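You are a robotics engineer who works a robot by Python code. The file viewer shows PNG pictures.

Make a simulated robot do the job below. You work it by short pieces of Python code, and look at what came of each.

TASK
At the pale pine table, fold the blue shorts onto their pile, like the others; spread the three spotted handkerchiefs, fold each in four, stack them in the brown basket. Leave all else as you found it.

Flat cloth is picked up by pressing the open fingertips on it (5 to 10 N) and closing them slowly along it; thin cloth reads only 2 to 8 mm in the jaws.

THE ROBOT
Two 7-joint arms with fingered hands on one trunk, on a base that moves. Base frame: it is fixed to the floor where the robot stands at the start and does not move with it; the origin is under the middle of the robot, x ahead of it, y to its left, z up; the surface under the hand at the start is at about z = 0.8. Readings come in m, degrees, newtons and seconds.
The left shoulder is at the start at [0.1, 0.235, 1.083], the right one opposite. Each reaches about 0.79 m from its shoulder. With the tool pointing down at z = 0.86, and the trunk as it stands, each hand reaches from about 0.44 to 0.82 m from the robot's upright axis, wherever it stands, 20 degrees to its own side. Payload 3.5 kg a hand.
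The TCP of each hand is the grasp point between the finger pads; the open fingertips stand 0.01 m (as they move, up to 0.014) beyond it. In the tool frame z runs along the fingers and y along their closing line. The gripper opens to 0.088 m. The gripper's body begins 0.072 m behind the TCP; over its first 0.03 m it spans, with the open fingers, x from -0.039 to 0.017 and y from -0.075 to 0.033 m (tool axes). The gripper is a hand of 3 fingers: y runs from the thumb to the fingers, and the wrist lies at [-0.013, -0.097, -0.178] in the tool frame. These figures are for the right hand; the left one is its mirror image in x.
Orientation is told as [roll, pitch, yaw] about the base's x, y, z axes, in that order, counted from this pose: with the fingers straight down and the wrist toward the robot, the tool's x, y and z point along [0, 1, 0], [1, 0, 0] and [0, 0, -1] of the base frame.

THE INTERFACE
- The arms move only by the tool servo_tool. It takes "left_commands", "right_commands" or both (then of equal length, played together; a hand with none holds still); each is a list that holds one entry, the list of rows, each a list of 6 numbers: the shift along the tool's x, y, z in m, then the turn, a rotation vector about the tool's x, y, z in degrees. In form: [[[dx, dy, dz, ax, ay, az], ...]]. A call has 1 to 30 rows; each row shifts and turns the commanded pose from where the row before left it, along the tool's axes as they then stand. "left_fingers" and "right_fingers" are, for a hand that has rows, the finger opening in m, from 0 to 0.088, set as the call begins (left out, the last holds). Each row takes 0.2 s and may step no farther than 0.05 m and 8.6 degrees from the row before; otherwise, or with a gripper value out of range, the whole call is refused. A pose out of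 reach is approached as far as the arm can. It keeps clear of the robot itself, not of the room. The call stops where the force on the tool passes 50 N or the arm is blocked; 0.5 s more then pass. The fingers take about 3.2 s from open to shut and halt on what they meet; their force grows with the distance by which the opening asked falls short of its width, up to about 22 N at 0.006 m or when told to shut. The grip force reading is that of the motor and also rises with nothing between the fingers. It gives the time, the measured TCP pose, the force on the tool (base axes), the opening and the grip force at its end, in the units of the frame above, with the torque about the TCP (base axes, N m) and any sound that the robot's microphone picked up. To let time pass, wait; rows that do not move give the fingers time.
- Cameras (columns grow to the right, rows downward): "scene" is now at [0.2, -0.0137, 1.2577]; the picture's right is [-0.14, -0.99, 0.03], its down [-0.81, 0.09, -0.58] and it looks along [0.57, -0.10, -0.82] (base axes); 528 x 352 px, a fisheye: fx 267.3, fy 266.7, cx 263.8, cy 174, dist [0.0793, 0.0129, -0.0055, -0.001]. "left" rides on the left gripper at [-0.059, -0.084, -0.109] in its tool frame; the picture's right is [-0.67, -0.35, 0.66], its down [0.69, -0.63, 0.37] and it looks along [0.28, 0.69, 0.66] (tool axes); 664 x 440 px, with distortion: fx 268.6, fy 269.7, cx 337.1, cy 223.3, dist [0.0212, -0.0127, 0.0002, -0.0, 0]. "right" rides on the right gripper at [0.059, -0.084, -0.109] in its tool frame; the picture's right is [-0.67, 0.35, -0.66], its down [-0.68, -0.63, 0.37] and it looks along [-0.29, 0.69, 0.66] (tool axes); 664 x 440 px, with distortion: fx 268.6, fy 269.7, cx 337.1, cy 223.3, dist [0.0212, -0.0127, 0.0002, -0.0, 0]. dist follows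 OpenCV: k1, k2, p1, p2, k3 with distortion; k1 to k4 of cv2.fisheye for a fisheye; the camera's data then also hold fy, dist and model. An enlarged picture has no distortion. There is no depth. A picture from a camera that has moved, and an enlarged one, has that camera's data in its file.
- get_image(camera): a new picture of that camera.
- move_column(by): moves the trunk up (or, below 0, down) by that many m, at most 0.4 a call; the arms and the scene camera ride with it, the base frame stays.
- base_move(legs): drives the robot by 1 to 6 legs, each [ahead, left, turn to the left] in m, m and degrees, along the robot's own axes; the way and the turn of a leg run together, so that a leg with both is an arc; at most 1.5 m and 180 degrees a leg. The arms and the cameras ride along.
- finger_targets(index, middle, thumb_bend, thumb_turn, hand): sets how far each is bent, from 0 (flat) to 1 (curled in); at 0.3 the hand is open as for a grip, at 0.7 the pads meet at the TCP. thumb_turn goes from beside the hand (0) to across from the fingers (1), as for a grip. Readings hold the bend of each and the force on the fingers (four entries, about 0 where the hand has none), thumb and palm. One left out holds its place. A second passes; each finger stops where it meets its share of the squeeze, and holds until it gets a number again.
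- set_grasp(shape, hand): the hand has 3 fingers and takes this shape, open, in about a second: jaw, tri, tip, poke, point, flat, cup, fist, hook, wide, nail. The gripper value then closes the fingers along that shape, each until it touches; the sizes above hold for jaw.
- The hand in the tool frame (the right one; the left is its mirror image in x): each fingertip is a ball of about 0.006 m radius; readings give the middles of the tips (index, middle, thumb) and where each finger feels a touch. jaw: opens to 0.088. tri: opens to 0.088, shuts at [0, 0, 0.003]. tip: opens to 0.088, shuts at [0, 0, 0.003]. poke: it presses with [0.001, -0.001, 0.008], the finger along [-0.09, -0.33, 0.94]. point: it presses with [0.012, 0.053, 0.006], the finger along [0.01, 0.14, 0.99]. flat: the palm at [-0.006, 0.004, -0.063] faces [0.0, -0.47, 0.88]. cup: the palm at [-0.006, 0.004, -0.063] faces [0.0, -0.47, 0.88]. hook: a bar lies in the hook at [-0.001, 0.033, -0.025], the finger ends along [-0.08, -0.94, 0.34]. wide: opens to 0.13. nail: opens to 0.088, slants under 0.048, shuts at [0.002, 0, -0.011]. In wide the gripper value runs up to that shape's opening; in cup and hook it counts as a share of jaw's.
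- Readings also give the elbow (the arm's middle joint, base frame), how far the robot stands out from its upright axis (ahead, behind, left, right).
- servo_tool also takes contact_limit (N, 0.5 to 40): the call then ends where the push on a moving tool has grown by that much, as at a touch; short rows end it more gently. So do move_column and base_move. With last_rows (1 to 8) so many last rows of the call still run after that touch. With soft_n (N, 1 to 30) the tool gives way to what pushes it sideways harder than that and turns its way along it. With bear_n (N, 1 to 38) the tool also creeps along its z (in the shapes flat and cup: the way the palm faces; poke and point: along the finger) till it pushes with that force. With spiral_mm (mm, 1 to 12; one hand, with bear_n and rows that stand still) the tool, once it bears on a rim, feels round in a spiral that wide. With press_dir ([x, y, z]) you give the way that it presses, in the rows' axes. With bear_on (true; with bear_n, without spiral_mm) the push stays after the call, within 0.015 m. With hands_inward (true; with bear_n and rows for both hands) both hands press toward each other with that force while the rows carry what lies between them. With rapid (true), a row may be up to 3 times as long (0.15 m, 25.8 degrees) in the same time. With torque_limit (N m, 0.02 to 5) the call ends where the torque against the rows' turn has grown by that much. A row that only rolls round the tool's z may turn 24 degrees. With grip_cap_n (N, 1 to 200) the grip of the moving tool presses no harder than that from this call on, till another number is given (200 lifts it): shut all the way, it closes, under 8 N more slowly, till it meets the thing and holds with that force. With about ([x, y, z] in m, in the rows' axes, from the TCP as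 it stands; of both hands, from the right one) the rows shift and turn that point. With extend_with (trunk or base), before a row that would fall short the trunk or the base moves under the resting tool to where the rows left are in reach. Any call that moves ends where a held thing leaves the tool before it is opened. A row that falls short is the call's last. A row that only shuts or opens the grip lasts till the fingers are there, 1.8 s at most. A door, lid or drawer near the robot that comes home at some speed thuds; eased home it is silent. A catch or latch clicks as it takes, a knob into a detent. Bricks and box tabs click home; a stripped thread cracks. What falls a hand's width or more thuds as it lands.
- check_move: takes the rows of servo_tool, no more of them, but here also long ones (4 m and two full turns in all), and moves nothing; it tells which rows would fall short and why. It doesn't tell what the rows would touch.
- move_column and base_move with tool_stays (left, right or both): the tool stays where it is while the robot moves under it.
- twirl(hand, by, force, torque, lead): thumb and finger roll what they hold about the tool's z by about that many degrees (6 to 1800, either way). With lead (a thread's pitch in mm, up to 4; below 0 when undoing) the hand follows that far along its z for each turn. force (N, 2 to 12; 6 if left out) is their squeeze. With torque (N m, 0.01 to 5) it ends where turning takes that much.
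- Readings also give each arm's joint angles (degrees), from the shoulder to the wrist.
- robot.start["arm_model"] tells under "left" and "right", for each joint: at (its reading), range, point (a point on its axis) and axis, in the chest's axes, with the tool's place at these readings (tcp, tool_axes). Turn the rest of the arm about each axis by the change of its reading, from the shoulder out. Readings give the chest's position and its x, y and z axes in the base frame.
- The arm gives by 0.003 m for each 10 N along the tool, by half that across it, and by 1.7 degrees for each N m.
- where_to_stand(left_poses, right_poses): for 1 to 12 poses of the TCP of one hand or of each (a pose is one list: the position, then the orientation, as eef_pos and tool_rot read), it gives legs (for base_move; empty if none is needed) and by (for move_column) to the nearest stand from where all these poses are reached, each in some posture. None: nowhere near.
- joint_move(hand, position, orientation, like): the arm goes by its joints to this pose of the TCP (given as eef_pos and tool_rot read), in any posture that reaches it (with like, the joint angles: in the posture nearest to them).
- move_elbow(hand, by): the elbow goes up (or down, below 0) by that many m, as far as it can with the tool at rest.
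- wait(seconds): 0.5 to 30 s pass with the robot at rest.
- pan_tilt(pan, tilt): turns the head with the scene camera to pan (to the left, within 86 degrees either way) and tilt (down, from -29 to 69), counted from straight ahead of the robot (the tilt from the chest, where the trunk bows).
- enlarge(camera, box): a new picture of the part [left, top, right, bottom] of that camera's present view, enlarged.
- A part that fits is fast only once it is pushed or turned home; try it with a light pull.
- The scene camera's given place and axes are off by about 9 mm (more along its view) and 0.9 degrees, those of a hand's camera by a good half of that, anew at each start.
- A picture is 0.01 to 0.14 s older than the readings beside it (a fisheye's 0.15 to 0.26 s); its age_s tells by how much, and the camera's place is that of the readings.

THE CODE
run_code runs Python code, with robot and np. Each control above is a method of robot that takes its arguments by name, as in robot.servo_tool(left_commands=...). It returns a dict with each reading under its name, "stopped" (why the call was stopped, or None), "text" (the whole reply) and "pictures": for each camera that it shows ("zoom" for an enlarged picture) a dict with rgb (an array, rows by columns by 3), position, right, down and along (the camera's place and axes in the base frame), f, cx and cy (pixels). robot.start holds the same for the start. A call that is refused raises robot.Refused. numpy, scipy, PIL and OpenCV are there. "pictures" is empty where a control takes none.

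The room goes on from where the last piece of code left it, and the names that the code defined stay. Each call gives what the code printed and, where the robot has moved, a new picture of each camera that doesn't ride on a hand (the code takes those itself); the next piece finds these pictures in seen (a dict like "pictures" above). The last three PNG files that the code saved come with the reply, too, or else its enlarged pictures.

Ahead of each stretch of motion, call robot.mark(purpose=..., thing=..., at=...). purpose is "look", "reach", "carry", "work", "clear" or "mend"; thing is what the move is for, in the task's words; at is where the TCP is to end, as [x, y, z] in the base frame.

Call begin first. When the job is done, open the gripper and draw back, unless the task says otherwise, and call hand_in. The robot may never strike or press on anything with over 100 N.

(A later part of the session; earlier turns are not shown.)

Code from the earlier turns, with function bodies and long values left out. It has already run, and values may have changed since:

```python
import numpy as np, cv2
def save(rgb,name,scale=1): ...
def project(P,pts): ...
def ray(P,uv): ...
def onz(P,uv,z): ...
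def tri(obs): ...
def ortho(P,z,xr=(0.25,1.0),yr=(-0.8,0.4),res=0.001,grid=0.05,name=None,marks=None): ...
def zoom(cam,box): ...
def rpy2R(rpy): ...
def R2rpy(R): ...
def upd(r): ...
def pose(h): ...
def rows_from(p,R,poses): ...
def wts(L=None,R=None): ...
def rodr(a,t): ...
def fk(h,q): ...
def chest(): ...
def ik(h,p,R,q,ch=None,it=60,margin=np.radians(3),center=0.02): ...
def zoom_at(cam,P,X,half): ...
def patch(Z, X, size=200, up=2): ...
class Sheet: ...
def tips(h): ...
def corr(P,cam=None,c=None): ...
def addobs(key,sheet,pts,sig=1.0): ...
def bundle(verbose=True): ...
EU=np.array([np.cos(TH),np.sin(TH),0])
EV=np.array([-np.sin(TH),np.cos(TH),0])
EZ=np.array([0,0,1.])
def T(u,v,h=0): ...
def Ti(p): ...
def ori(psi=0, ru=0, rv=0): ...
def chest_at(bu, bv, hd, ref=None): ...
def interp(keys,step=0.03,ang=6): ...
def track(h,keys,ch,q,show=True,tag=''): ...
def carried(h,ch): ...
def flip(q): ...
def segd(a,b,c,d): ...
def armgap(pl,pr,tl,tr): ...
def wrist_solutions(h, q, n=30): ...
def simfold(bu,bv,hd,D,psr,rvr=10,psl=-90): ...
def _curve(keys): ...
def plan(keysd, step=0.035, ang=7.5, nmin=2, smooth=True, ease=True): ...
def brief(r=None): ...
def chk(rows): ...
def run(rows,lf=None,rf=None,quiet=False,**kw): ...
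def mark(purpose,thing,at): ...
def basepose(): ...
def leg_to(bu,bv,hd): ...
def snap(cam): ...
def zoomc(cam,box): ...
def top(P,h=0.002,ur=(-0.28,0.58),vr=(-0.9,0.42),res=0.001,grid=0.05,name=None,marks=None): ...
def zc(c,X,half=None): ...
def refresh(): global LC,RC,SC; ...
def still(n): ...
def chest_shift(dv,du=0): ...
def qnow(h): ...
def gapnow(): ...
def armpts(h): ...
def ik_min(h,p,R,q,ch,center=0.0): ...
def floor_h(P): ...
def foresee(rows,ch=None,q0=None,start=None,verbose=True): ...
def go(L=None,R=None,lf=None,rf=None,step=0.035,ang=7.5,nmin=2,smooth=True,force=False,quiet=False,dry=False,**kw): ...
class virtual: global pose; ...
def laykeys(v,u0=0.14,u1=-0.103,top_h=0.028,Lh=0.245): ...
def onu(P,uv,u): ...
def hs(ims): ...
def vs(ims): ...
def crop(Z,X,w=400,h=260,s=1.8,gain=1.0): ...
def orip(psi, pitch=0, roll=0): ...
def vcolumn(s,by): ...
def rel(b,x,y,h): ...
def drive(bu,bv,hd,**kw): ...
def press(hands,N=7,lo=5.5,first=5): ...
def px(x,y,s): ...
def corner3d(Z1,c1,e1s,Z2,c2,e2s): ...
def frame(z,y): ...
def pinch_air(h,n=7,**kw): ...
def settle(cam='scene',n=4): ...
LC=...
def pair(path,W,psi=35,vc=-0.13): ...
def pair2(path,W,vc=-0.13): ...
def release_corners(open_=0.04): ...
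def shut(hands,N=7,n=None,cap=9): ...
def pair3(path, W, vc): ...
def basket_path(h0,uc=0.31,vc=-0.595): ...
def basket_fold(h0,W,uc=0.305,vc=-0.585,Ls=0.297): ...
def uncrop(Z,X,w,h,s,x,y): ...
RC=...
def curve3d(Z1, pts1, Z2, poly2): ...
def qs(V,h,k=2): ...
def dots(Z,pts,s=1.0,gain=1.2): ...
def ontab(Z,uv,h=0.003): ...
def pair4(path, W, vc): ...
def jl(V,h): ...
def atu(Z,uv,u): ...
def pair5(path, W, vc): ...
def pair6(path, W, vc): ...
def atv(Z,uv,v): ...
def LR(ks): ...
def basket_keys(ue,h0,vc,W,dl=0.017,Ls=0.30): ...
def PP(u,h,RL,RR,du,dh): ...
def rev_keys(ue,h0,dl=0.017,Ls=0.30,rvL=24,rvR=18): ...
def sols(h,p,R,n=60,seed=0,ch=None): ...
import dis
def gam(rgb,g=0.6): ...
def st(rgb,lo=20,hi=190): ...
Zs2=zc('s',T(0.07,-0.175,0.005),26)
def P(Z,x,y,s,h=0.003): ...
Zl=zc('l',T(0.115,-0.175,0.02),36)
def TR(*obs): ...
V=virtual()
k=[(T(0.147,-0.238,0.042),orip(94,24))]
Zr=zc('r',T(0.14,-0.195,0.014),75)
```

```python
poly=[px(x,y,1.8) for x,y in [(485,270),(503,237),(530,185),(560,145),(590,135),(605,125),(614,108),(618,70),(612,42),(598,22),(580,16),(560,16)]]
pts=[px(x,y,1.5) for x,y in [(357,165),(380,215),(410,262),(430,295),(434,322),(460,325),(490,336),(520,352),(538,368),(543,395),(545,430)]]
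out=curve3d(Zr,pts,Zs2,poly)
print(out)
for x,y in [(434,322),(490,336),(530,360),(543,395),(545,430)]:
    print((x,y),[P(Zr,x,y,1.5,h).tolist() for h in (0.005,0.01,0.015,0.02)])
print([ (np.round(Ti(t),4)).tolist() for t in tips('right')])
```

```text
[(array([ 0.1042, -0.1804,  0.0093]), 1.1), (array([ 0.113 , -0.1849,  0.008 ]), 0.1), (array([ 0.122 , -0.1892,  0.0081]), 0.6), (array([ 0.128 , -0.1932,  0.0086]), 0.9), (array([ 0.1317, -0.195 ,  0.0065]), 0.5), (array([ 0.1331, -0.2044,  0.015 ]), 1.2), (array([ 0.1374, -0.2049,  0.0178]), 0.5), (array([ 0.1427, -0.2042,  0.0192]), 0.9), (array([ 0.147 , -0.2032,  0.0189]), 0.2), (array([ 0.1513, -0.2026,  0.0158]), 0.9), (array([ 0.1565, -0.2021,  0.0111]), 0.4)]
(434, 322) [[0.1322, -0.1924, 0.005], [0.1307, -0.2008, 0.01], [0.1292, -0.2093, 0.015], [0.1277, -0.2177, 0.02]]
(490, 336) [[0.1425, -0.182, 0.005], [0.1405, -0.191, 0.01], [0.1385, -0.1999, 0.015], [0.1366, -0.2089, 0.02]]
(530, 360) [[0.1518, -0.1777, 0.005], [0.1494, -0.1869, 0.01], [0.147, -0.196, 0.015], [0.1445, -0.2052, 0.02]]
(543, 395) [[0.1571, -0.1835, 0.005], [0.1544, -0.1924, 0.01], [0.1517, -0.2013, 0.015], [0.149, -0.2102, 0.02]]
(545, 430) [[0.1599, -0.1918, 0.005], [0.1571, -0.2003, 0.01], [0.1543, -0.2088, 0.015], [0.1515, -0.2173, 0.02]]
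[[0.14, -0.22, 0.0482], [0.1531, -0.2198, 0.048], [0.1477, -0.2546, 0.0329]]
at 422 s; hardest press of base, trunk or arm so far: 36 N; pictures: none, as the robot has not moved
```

```python
k=[(T(0.1465,-0.222,0.0235),orip(96,28)),(T(0.1445,-0.205,0.0205),orip(96,29)),(T(0.1415,-0.181,0.0205),orip(96,29))]
go(R=k,dry=True,step=0.012)
go(R=k,step=0.012,quiet=True)
refresh()
Zr=zc('r',T(0.14,-0.19,0.018),70)
save(st(Zr['rgb']),'zr.png',1.5)
brief(); print([ (np.round(Ti(t),4)).tolist() for t in tips('right')])
```

```text
foresee {'left': {'arm': 0.254, 'cam': 0.216, 'err': np.float64(0.0), 'q': [28, 96, -21, 126, 39, 4, 50], 'elb': [-0.33, 0.4, 0.3]}, 'right': {'arm': 0.059, 'cam': 0.015, 'err': np.float64(0.0), 'q': [97, 31, -121, 37, 0, 83, 42], 'elb': [-0.08, -0.4, 0.25]}} gap 0.300
8 rows: every row is in reach
foresee {'left': {'arm': 0.254, 'cam': 0.216, 'err': np.float64(0.0), 'q': [28, 96, -21, 126, 39, 4, 50], 'elb': [-0.33, 0.4, 0.3]}, 'right': {'arm': 0.059, 'cam': 0.015, 'err': np.float64(0.0), 'q': [97, 31, -121, 37, 0, 83, 42], 'elb': [-0.08, -0.4, 0.25]}} gap 0.300
Traceback (most recent call last):
  File "code195", line 3, in <module>
    go(R=k,step=0.012,quiet=True)
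    ~~^^^^^^^^^^^^^^^^^^^^^^^^^^^
  File "code31", line 47, in go
    if not(ok and ok2) and not force: raise RuntimeError('not run: reach or clearance')
                                      ^^^^^^^^^^^^^^^^^^^^^^^^^^^^^^^^^^^^^^^^^^^^^^^^^
RuntimeError: not run: reach or clearance
at 422 s; hardest press of base, trunk or arm so far: 36 N; pictures: scene
```

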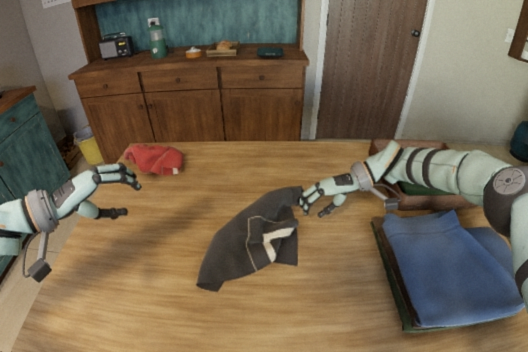

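```python
k=[(T(0.145,-0.209,0.0235),orip(96,25)),(T(0.1435,-0.196,0.0198),orip(96,27)),(T(0.1415,-0.181,0.0205),orip(96,29))]
go(R=k,step=0.012,quiet=True)
refresh()
Zr=zc('r',T(0.14,-0.19,0.018),70)
save(st(Zr['rgb']),'zr.png',1.5)
brief(); print([ (np.round(Ti(t),4)).tolist() for t in tips('right')])
```

```text
foresee {'left': {'arm': 0.254, 'cam': 0.216, 'err': np.float64(0.0), 'q': [28, 96, -21, 126, 39, 4, 50], 'elb': [-0.33, 0.4, 0.3]}, 'right': {'arm': 0.069, 'cam': 0.022, 'err': np.float64(0.0), 'q': [97, 31, -121, 37, 0, 83, 42], 'elb': [-0.08, -0.4, 0.25]}} gap 0.300
Traceback (most recent call last):
  File "code196", line 2, in <module>
    go(R=k,step=0.012,quiet=True)
    ~~^^^^^^^^^^^^^^^^^^^^^^^^^^^
  File "code31", line 47, in go
    if not(ok and ok2) and not force: raise RuntimeError('not run: reach or clearance')
                                      ^^^^^^^^^^^^^^^^^^^^^^^^^^^^^^^^^^^^^^^^^^^^^^^^^
RuntimeError: not run: reach or clearance
at 422 s; hardest press of base, trunk or arm so far: 36 N; pictures: scene
```

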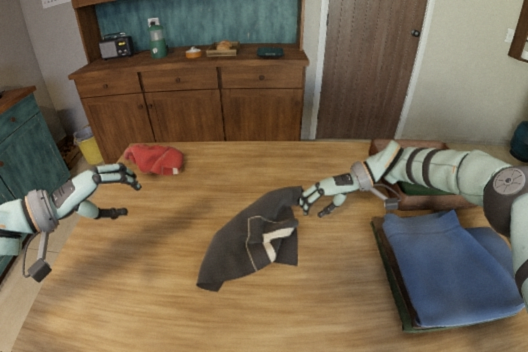

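```python
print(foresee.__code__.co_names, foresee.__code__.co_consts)
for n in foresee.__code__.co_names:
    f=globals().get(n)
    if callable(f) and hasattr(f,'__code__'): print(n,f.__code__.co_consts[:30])
for p,R in [pose('right')]+k:
    print(np.round(Ti(p+R@np.array([0.059,-0.084,-0.109])),3), np.round(Ti(p+R@np.array([-0.013,-0.097,-0.178])),3))
Zs=zc('s',T(0.12,-0.36,0.05),45); save(Zs['rgb'],'zs.png',1.6)
```

```text
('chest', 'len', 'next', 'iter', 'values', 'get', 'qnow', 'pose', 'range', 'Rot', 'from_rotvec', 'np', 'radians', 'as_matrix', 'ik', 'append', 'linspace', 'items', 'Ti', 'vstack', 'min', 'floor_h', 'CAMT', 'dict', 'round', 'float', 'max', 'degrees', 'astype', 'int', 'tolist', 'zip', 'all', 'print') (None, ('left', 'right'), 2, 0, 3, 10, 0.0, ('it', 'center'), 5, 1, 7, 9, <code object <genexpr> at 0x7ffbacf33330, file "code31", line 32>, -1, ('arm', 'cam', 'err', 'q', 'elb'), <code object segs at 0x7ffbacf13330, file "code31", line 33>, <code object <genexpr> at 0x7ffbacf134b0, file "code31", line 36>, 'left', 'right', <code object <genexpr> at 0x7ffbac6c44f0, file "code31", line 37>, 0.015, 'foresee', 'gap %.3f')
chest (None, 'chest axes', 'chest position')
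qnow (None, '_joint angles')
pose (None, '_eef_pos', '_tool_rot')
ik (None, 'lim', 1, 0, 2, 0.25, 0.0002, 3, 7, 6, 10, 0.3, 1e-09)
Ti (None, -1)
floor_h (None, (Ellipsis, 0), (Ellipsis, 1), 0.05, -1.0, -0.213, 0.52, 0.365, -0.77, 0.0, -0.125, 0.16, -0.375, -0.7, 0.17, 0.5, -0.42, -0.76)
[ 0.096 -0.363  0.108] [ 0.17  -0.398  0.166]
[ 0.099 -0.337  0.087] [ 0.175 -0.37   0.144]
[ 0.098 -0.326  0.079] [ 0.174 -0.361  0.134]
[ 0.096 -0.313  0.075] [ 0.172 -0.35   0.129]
at 422 s; hardest press of base, trunk or arm so far: 36 N; pictures: zs.png
```

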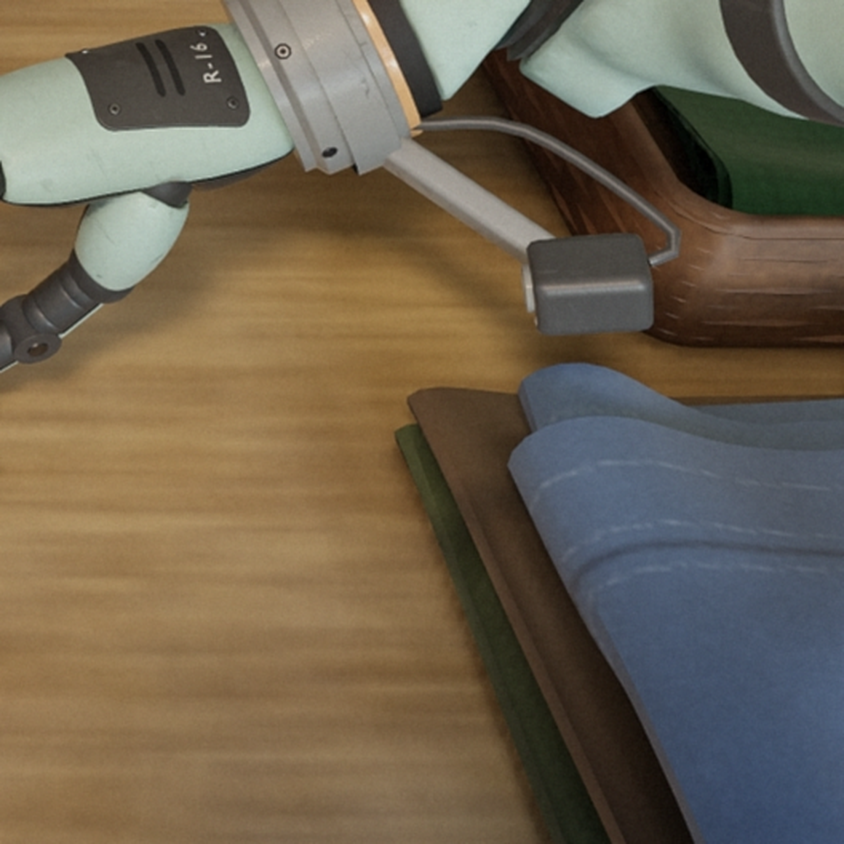

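```python
go(R=k,step=0.012,dry=True)
go(R=k,step=0.012,quiet=True,force=True)
refresh()
Zr=zc('r',T(0.14,-0.19,0.018),70)
save(st(Zr['rgb']),'zr.png',1.5)
brief(); print([ (np.round(Ti(t),4)).tolist() for t in tips('right')])
```

```text
foresee {'left': {'arm': 0.254, 'cam': 0.216, 'err': np.float64(0.0), 'q': [28, 96, -21, 126, 39, 4, 50], 'elb': [-0.33, 0.4, 0.3]}, 'right': {'arm': 0.069, 'cam': 0.022, 'err': np.float64(0.0), 'q': [97, 31, -121, 37, 0, 83, 42], 'elb': [-0.08, -0.4, 0.25]}} gap 0.300
8 rows: every row is in reach
foresee {'left': {'arm': 0.254, 'cam': 0.216, 'err': np.float64(0.0), 'q': [28, 96, -21, 126, 39, 4, 50], 'elb': [-0.33, 0.4, 0.3]}, 'right': {'arm': 0.069, 'cam': 0.022, 'err': np.float64(0.0), 'q': [97, 31, -121, 37, 0, 83, 42], 'elb': [-0.08, -0.4, 0.25]}} gap 0.300
l uvh [0.025  0.0891 0.1997] rpy [ -0.5 -46.1 -44.4] F [0.1, 2.2, -0.7] open 0.0351 grip 0.1 ff [0.0, 0.0, 0.0, 0.1, 0.0, 0.0] q [ 26  96 -18 127  40   4  50]
r uvh [ 0.1424 -0.1809  0.0207] rpy [  0.3 -28.7  95.6] F [0.4, 0.2, 0.3] open 0.0253 grip 0.1 ff [0.1, 0.0, 0.0, 0.0, 0.6, 0.0] q [  98   32 -120   40    0   81   43]
t 424.2 base [0.0863, -0.1344, -6.9] chest [0.132, -0.1407, 1.0776]
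[[0.1357, -0.1636, 0.0273], [0.1487, -0.1629, 0.0269], [0.1439, -0.1965, 0.0094]]
at 424 s; hardest press of base, trunk or arm so far: 36 N; pictures: scene, zr.png
```

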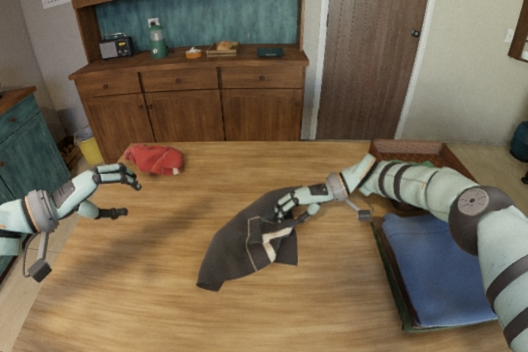

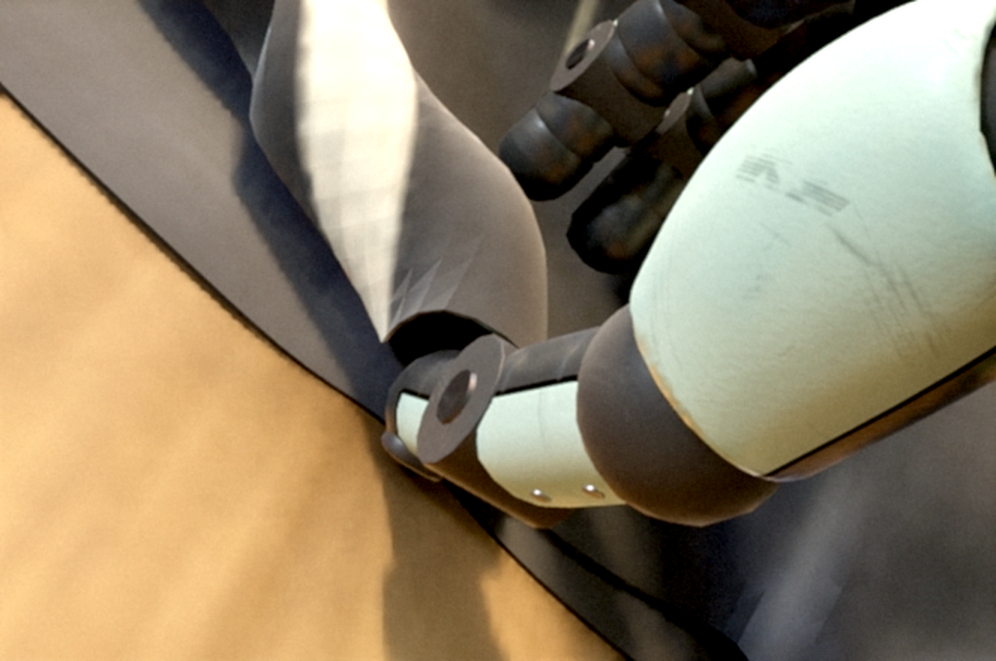

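```python
mark('reach','gray spotted handkerchief',T(0.139,-0.176,0.02))
go(R=[(T(0.139,-0.176,0.0195),orip(96,29))],quiet=True,force=True)
pinch_air('right',6,grip_cap_n=9)
refresh()
Zr=zc('r',T(0.14,-0.18,0.02),60)
Zs=zc('s',T(0.135,-0.175,0.02),28)
save(st(Zr['rgb']),'zr.png',1.5); save(st(Zs['rgb']),'zs.png',1.5)
brief()
```

```text
foresee {'left': {'arm': 0.253, 'cam': 0.215, 'err': np.float64(0.0), 'q': [28, 96, -21, 126, 39, 4, 50], 'elb': [-0.33, 0.41, 0.3]}, 'right': {'arm': 0.068, 'cam': 0.074, 'err': np.float64(0.0), 'q': [97, 31, -120, 39, 0, 81, 43], 'elb': [-0.08, -0.4, 0.25]}} gap 0.296
right grip 8.8 gap 0.0081 dist [0.0106 0.0121] [[0.004, 0.0025, 0.0035], [-0.0109, 0.0002, 0.0037], [-0.0011, -0.0068, 0.003]] None
l uvh [0.0252 0.0891 0.1997] rpy [ -0.5 -46.1 -44.4] F [0.0, 2.2, -0.6] open 0.0351 grip 0.0 ff [0.0, 0.0, 0.0, 0.0, 0.1, 0.0] q [ 26  96 -18 127  40   4  50]
r uvh [ 0.1386 -0.1757  0.0194] rpy [ -0.2 -29.1  96. ] F [0.5, 0.7, 1.1] open 0.0 grip 8.8 ff [0.0, 0.1, 0.0, 0.0, 0.0, 0.0] q [  98   33 -119   43    1   78   43]
t 428.0 base [0.0863, -0.1344, -6.9] chest [0.1322, -0.1407, 1.0776]
at 428 s; hardest press of base, trunk or arm so far: 36 N; pictures: scene, zr.png, zs.png
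```

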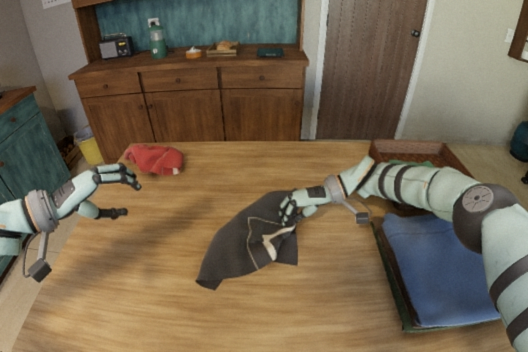

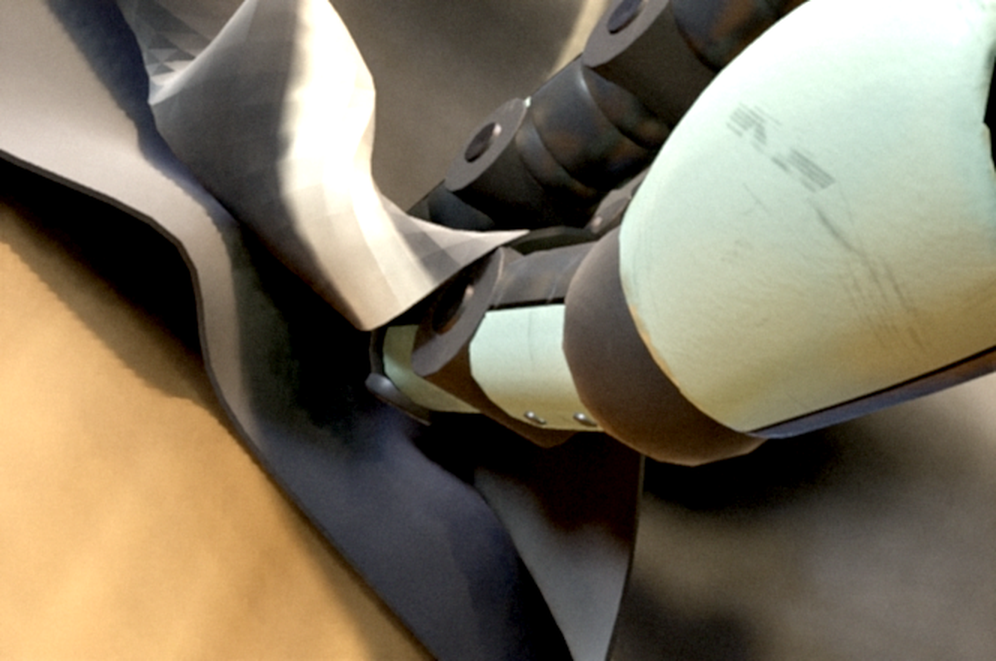

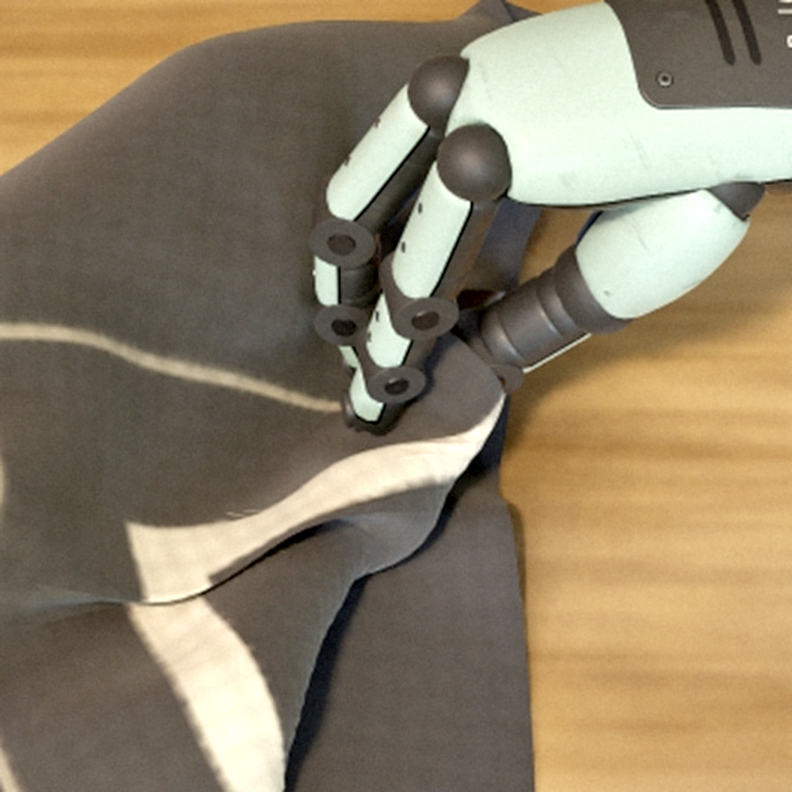

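```python
mark('work','gray spotted handkerchief',T(0.19,-0.108,0.15))
kr=[(T(0.143,-0.168,0.065),orip(84,20)),(T(0.162,-0.14,0.12),frame((0.1,0.35,-0.93),(0.68,0.72,0.3))),(T(0.188,-0.108,0.15),frame((0.08,0.48,-0.87),(0.96,0.18,0.19)))]
pl,Rl=pose('left')
kl=[(T(0.06,0.088,0.185),orip(-45,42)),(T(0.10,0.084,0.165),frame((0.38,-0.52,-0.76),(0.78,-0.35,0.55))),(T(0.135,0.075,0.145),frame((0.25,-0.62,-0.74),(0.93,-0.1,0.35)))]
print(np.round(np.array([EU,EV,EZ])@orip(84,20),2), np.round(np.array([EU,EV,EZ])@kr[2][1],2))
go(L=kl,R=kr,dry=True,step=0.025)
```

```text
[[-0.99  0.1   0.04]
 [ 0.1   0.93  0.34]
 [ 0.    0.34 -0.94]] [[-0.35  0.93  0.02]
 [ 0.82  0.3   0.49]
 [ 0.45  0.19 -0.87]]
foresee {'left': {'arm': 0.233, 'cam': 0.21, 'err': np.float64(0.0), 'q': [57, 76, -44, 109, 55, -31, 83], 'elb': [-0.23, 0.37, 0.24]}, 'right': {'arm': 0.075, 'cam': 0.08, 'err': np.float64(0.0), 'q': [131, 33, -136, 77, 51, 8, 119], 'elb': [-0.11, -0.37, 0.43]}} gap 0.155
14 rows: every row is in reach
at 428 s; hardest press of base, trunk or arm so far: 36 N; pictures: scene
```

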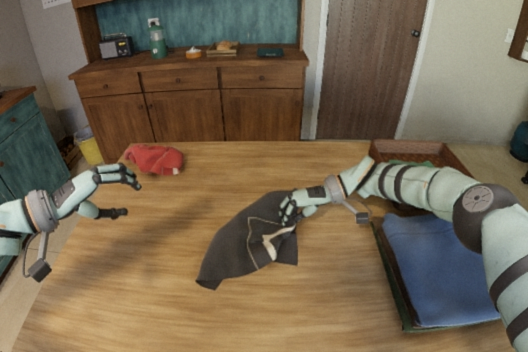

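```python
MT=np.array([EU,EV,EZ])
def tf(z,y): return frame(MT.T@np.array(z,float),MT.T@np.array(y,float))
kr=[(T(0.143,-0.168,0.065),orip(84,20)),(T(0.162,-0.14,0.12),tf((0.1,0.35,-0.93),(0.66,0.72,0.3))),(T(0.188,-0.108,0.15),tf((0.06,0.48,-0.87),(0.94,0.27,0.2)))]
kl=[(T(0.06,0.088,0.185),orip(-45,42)),(T(0.10,0.084,0.165),tf((0.38,-0.52,-0.76),(0.78,-0.35,0.55))),(T(0.135,0.075,0.145),tf((0.25,-0.62,-0.74),(0.93,-0.1,0.35)))]
go(L=kl,R=kr,step=0.025,quiet=True)
refresh()
Zs=zc('s',T(0.14,-0.10,0.07),80)
Zl=zc('l',T(0.17,-0.08,0.09),140)
save(st(Zs['rgb']),'zs.png',1.7); save(st(Zl['rgb'],20,230),'zl.png',1.5); save(RC['rgb'],'rc.png',1.5)
brief()
```

```text
foresee {'left': {'arm': 0.233, 'cam': 0.21, 'err': np.float64(0.0), 'q': [80, 82, -75, 105, 60, -10, 75], 'elb': [-0.22, 0.36, 0.3]}, 'right': {'arm': 0.075, 'cam': 0.081, 'err': np.float64(0.0), 'q': [130, 35, -131, 79, 56, 0, 114], 'elb': [-0.11, -0.38, 0.43]}} gap 0.155
Traceback (most recent call last):
  File "code201", line 5, in <module>
    go(L=kl,R=kr,step=0.025,quiet=True)
    ~~^^^^^^^^^^^^^^^^^^^^^^^^^^^^^^^^^
  File "code31", line 47, in go
    if not(ok and ok2) and not force: raise RuntimeError('not run: reach or clearance')
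                                      ^^^^^^^^^^^^^^^^^^^^^^^^^^^^^^^^^^^^^^^^^^^^^^^^^
RuntimeError: not run: reach or clearance
at 428 s; hardest press of base, trunk or arm so far: 36 N; pictures: scene
```

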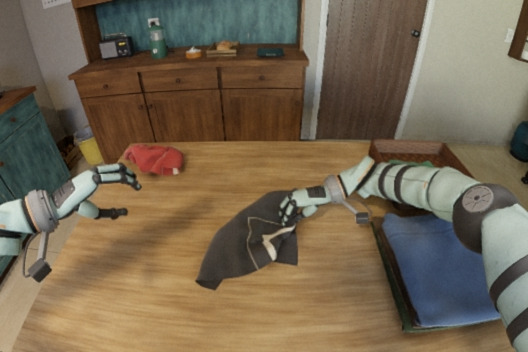

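```python
go(L=kl,R=kr,step=0.025,dry=True)
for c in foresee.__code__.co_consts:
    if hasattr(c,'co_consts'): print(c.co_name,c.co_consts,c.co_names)
import io,contextlib
s=io.StringIO()
with contextlib.redirect_stdout(s): dis.dis(foresee)
L_=s.getvalue().split('\n')
i=[j for j,l in enumerate(L_) if '0.015' in l][0]
print('\n'.join(L_[i-25:i+8]))
```

```text
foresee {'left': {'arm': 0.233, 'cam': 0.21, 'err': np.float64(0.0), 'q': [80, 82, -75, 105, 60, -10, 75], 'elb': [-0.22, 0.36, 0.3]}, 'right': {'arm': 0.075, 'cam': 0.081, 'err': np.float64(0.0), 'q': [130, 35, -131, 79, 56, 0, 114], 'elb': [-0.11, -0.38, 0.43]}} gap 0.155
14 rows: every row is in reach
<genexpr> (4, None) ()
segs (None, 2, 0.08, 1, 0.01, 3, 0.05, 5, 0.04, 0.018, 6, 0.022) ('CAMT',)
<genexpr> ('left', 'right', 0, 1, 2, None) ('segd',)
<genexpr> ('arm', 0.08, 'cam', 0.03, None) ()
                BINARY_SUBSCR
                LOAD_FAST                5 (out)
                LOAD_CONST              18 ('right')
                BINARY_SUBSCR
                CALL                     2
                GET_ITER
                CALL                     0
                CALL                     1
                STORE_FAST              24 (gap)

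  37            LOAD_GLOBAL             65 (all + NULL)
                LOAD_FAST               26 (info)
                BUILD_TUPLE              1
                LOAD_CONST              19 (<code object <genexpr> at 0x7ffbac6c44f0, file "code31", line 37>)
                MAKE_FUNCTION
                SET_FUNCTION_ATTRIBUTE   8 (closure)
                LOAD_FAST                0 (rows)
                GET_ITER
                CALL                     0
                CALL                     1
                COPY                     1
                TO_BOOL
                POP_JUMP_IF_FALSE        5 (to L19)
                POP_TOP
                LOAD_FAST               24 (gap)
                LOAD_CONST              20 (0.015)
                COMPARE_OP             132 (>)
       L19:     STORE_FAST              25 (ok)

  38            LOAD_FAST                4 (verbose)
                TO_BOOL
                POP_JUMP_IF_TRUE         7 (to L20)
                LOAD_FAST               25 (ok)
at 428 s; hardest press of base, trunk or arm so far: 36 N; pictures: scene
```

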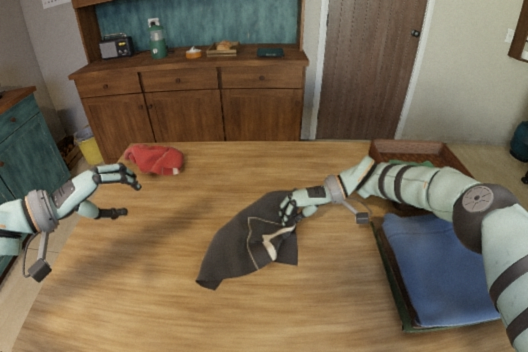

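```python
go(L=kl,R=kr,step=0.025,quiet=True,force=True)
refresh()
Zs=zc('s',T(0.14,-0.10,0.07),80)
Zl=zc('l',T(0.17,-0.08,0.09),140)
save(st(Zs['rgb']),'zs.png',1.7); save(st(Zl['rgb'],20,230),'zl.png',1.5); save(RC['rgb'],'rc.png',1.5)
brief()
```

```text
foresee {'left': {'arm': 0.233, 'cam': 0.21, 'err': np.float64(0.0), 'q': [80, 82, -75, 105, 60, -10, 75], 'elb': [-0.22, 0.36, 0.3]}, 'right': {'arm': 0.075, 'cam': 0.081, 'err': np.float64(0.0), 'q': [130, 35, -131, 79, 56, 0, 114], 'elb': [-0.11, -0.38, 0.43]}} gap 0.155
l uvh [0.1339 0.0753 0.1454] rpy [-36.3 -22.2  -5.3] F [1.5, 2.9, 1.8] open 0.0351 grip 0.1 ff [0.1, 0.0, 0.0, 0.1, 0.1, 0.1] q [ 81  84 -76 106  58 -10  76]
r uvh [ 0.1871 -0.1083  0.1511] rpy [ 26.9 -12.2  15.9] F [-1.2, -0.1, -0.4] open 0.0 grip 9.3 ff [0.1, 0.0, 0.1, 0.1, 0.0, 0.1] q [ 130   37 -130   80   58   -1  112]
t 431.3 base [0.0863, -0.1344, -6.9] chest [0.1323, -0.1406, 1.0781]
at 432 s; hardest press of base, trunk or arm so far: 36 N; pictures: scene, zs.png, zl.png, rc.png
```

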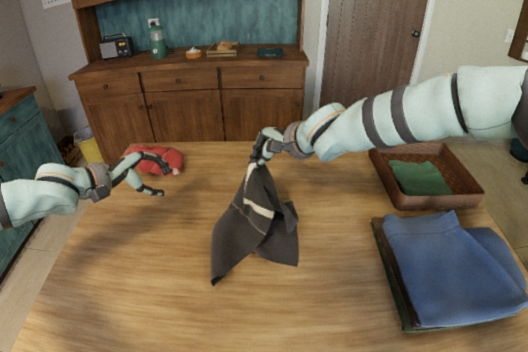

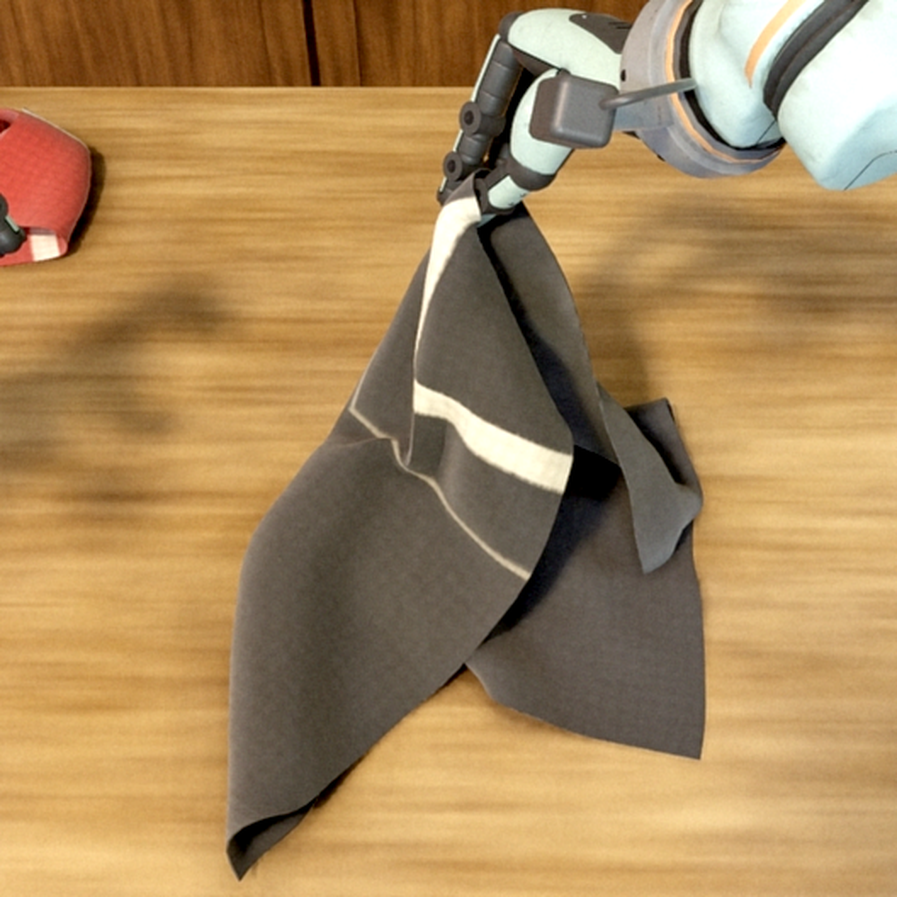

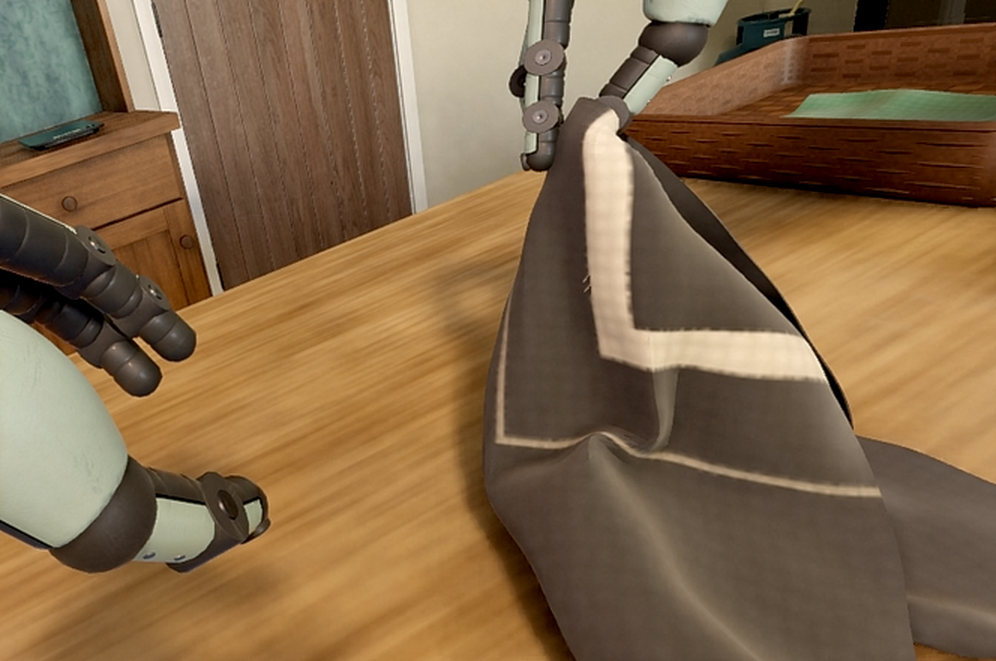

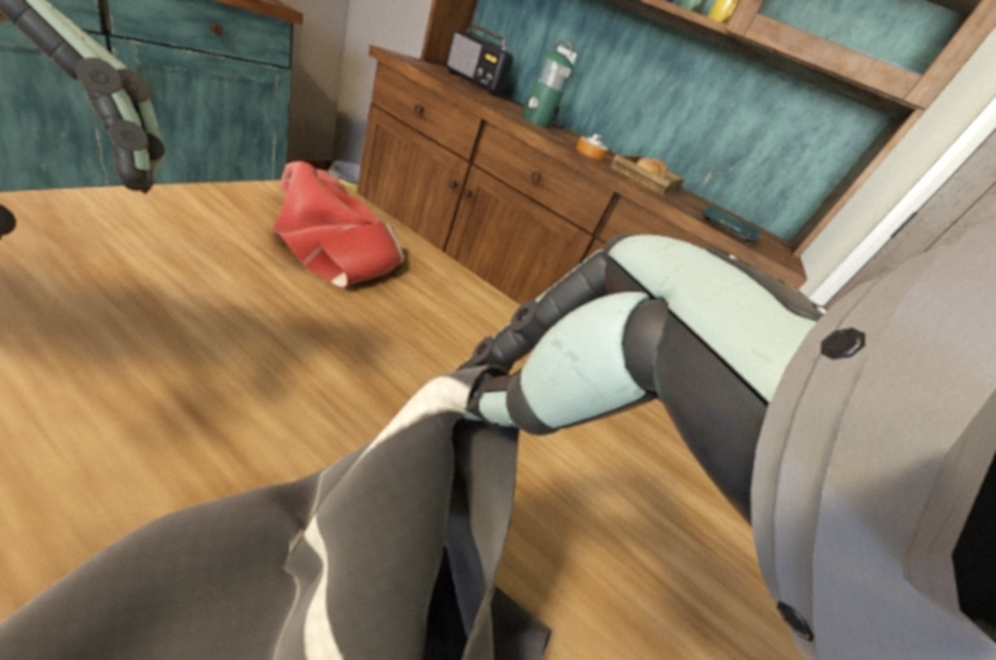

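```python
Zs=zc('s',T(0.14,-0.15,0.05),42)
Zr=robot.enlarge(camera='right',box=[200,270,455,439])['pictures']['zoom']
save(st(Zs['rgb'],5,150),'zs.png',1.8); save(st(Zr['rgb'],5,170),'zr.png',1.5)
```

```text
at 432 s; hardest press of base, trunk or arm so far: 36 N; pictures: zs.png, zr.png
```

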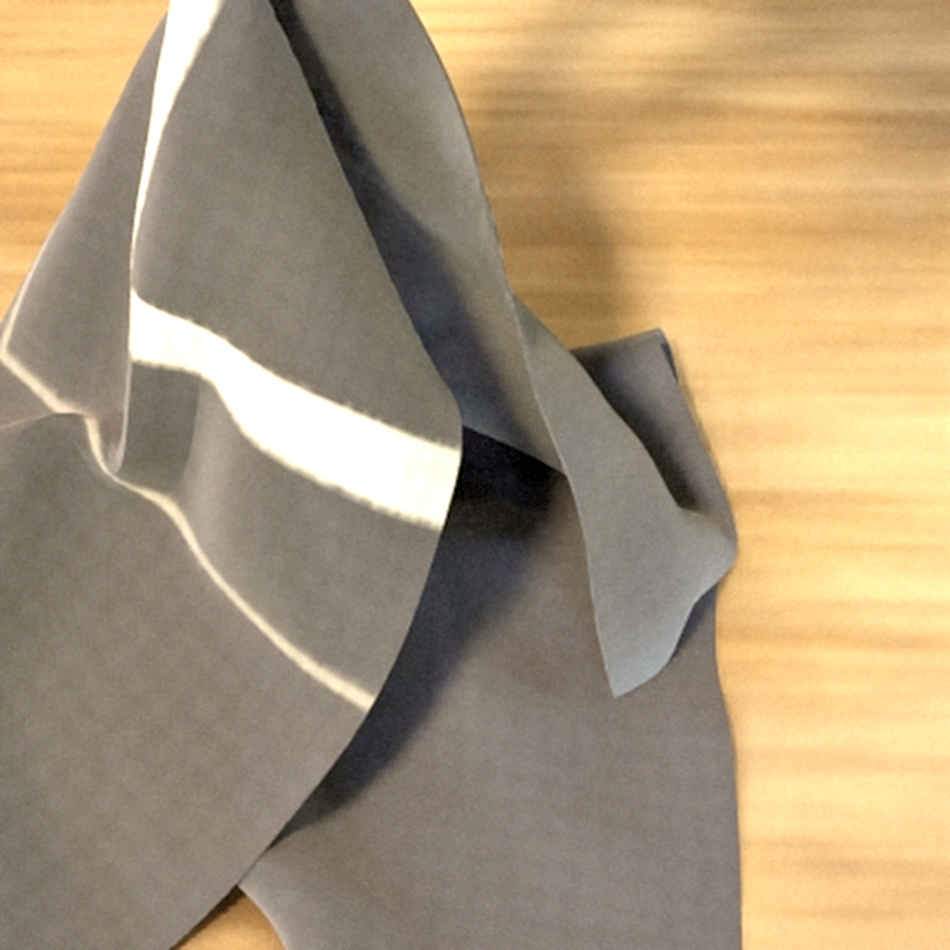

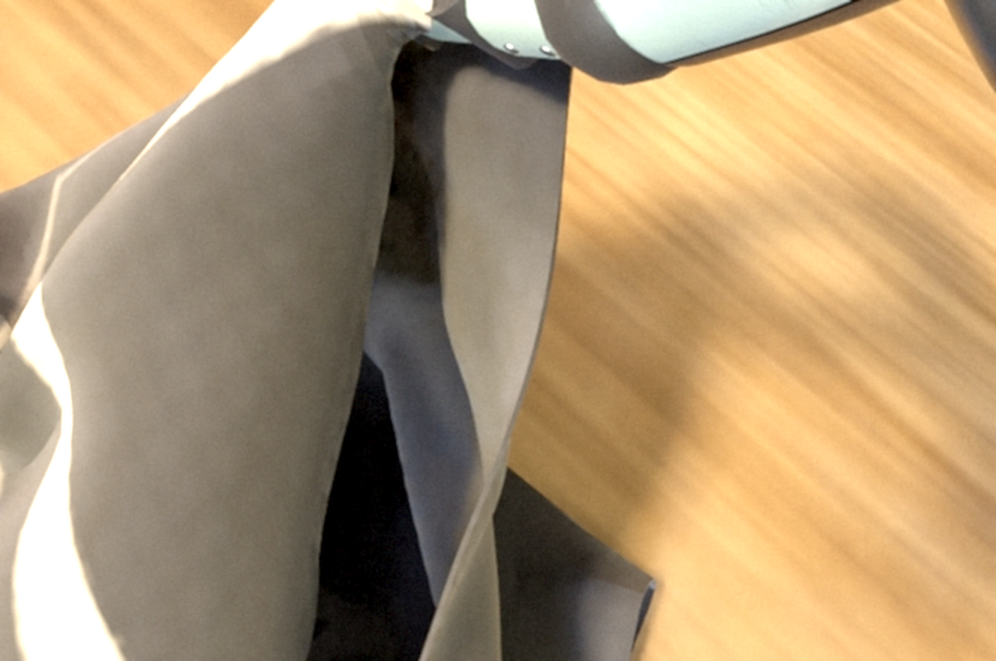

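```python
Zs=zc('s',T(0.0,-0.05,0.01),34)
print(project(LC,np.array([T(-0.03,-0.03,0.01),T(0.02,-0.03,0.01)])), project(RC,np.array([T(-0.03,-0.03,0.01),T(0.02,-0.03,0.01)])))
save(st(Zs['rgb'],5,170),'zs.png',1.8); save(LC['rgb'],'lc.png',1.5)
im=top(SC,h=0.003,ur=(-0.12,0.30),vr=(-0.32,0.12),res=0.0005,name='top.png')
```

```text
[[873.5011 668.7045]
 [672.3255 502.7524]] [[-372.6631  714.2348]
 [ -84.9367  516.8904]]
at 432 s; hardest press of base, trunk or arm so far: 36 N; pictures: zs.png, lc.png, top.png
```

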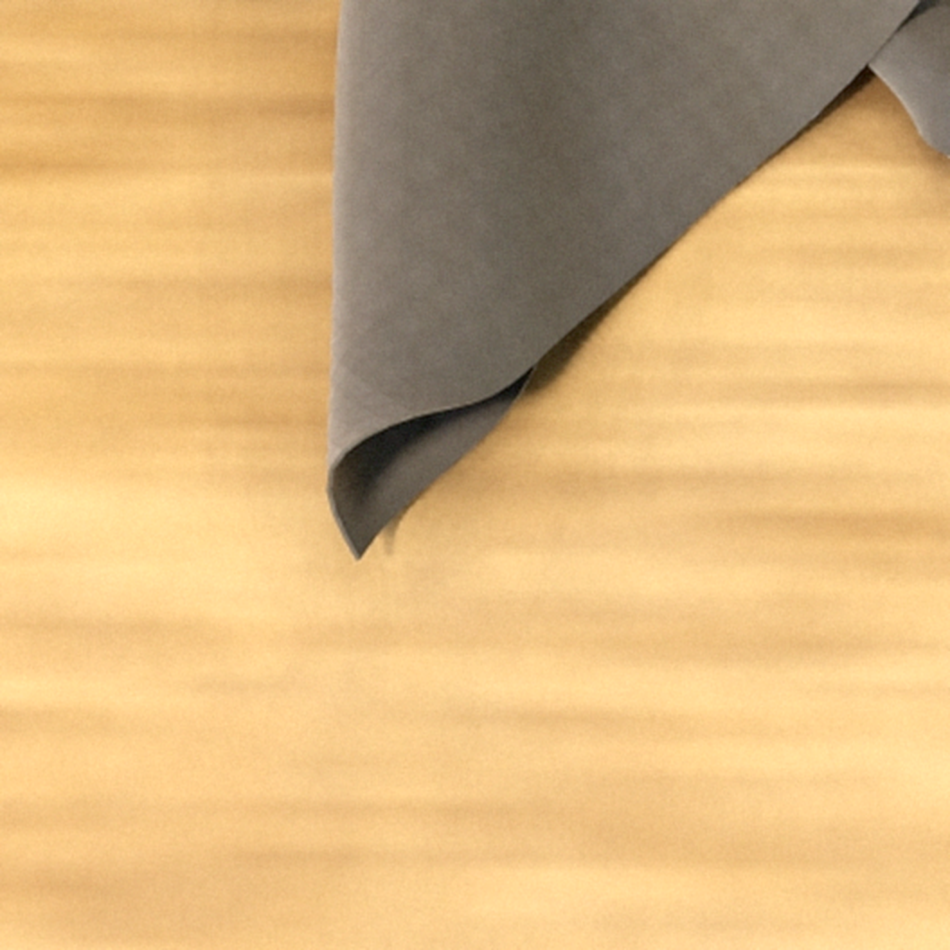

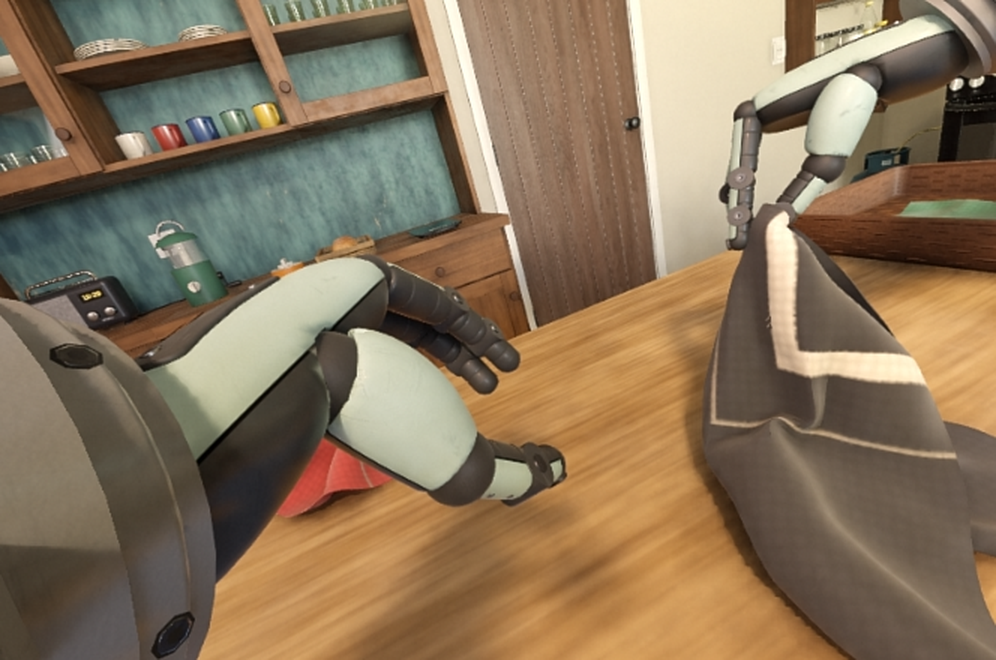

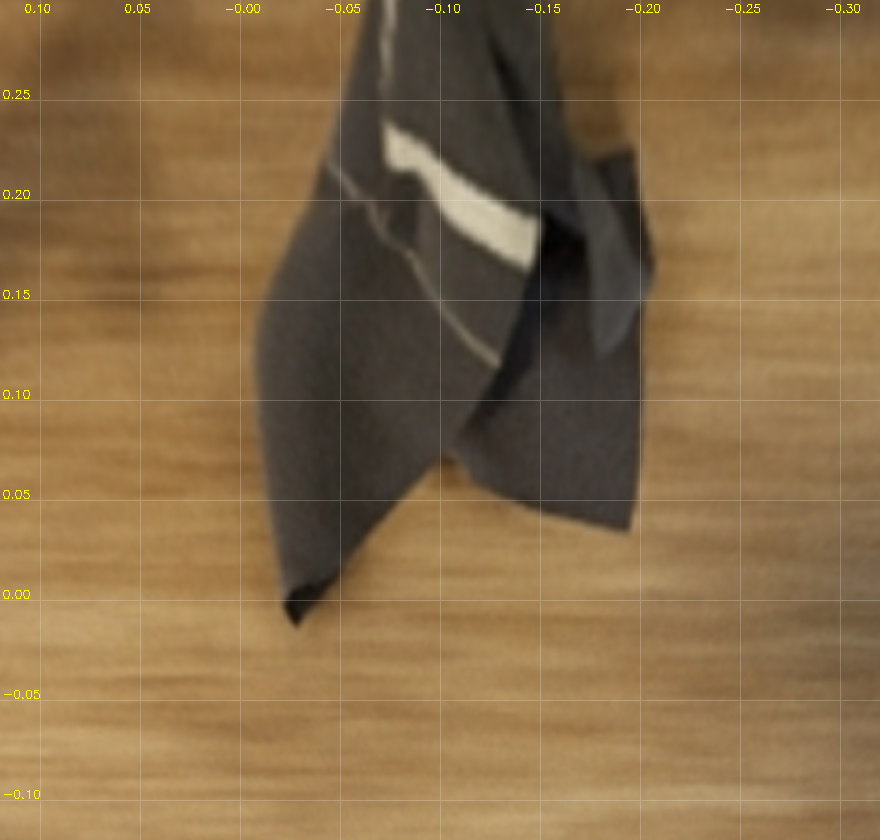

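```python
mark('reach','gray spotted handkerchief',T(-0.012,-0.03,0.02))
kl=[(T(0.04,0.06,0.125),tf((0.33,-0.45,-0.83),(0.88,-0.25,0.4))),(T(-0.052,-0.004,0.055),orip(-32,27))]
go(L=kl,dry=True)
V=virtual(); V.go(L=kl); V.go(L=[(T(-0.03,-0.02,0.021),orip(-30,29)),(T(-0.005,-0.033,0.02),orip(-30,29))]); print(qs(V,'left'))
```

```text
foresee {'left': {'arm': 0.087, 'cam': 0.114, 'err': np.float64(0.012), 'q': [11, 0, 0, 141, 56, -95, 9], 'elb': [-0.38, 0.11, -0.03]}, 'right': {'arm': 0.28, 'cam': 0.254, 'err': np.float64(0.0), 'q': [129, 36, -131, 79, 58, 0, 112], 'elb': [-0.11, -0.38, 0.43]}} gap 0.156
10 rows: every row is in reach
foresee {'left': {'arm': 0.087, 'cam': 0.114, 'err': np.float64(0.012), 'q': [11, 0, 0, 141, 56, -95, 9], 'elb': [-0.38, 0.11, -0.03]}, 'right': {'arm': 0.28, 'cam': 0.254, 'err': np.float64(0.0), 'q': [129, 36, -131, 79, 58, 0, 112], 'elb': [-0.11, -0.38, 0.43]}} gap 0.156
foresee {'left': {'arm': 0.076, 'cam': 0.075, 'err': np.float64(0.0), 'q': [11, -7, -3, 131, 43, -82, -1], 'elb': [-0.39, 0.07, -0.03]}, 'right': {'arm': 0.28, 'cam': 0.254, 'err': np.float64(0.0), 'q': [129, 36, -131, 79, 58, 0, 112], 'elb': [-0.11, -0.38, 0.43]}} gap 0.185
l [[7, -5, -2, 139, 49, -88, 1], [11, -7, -3, 131, 43, -82, -1]]
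None
at 432 s; hardest press of base, trunk or arm so far: 36 N; pictures: scene
```

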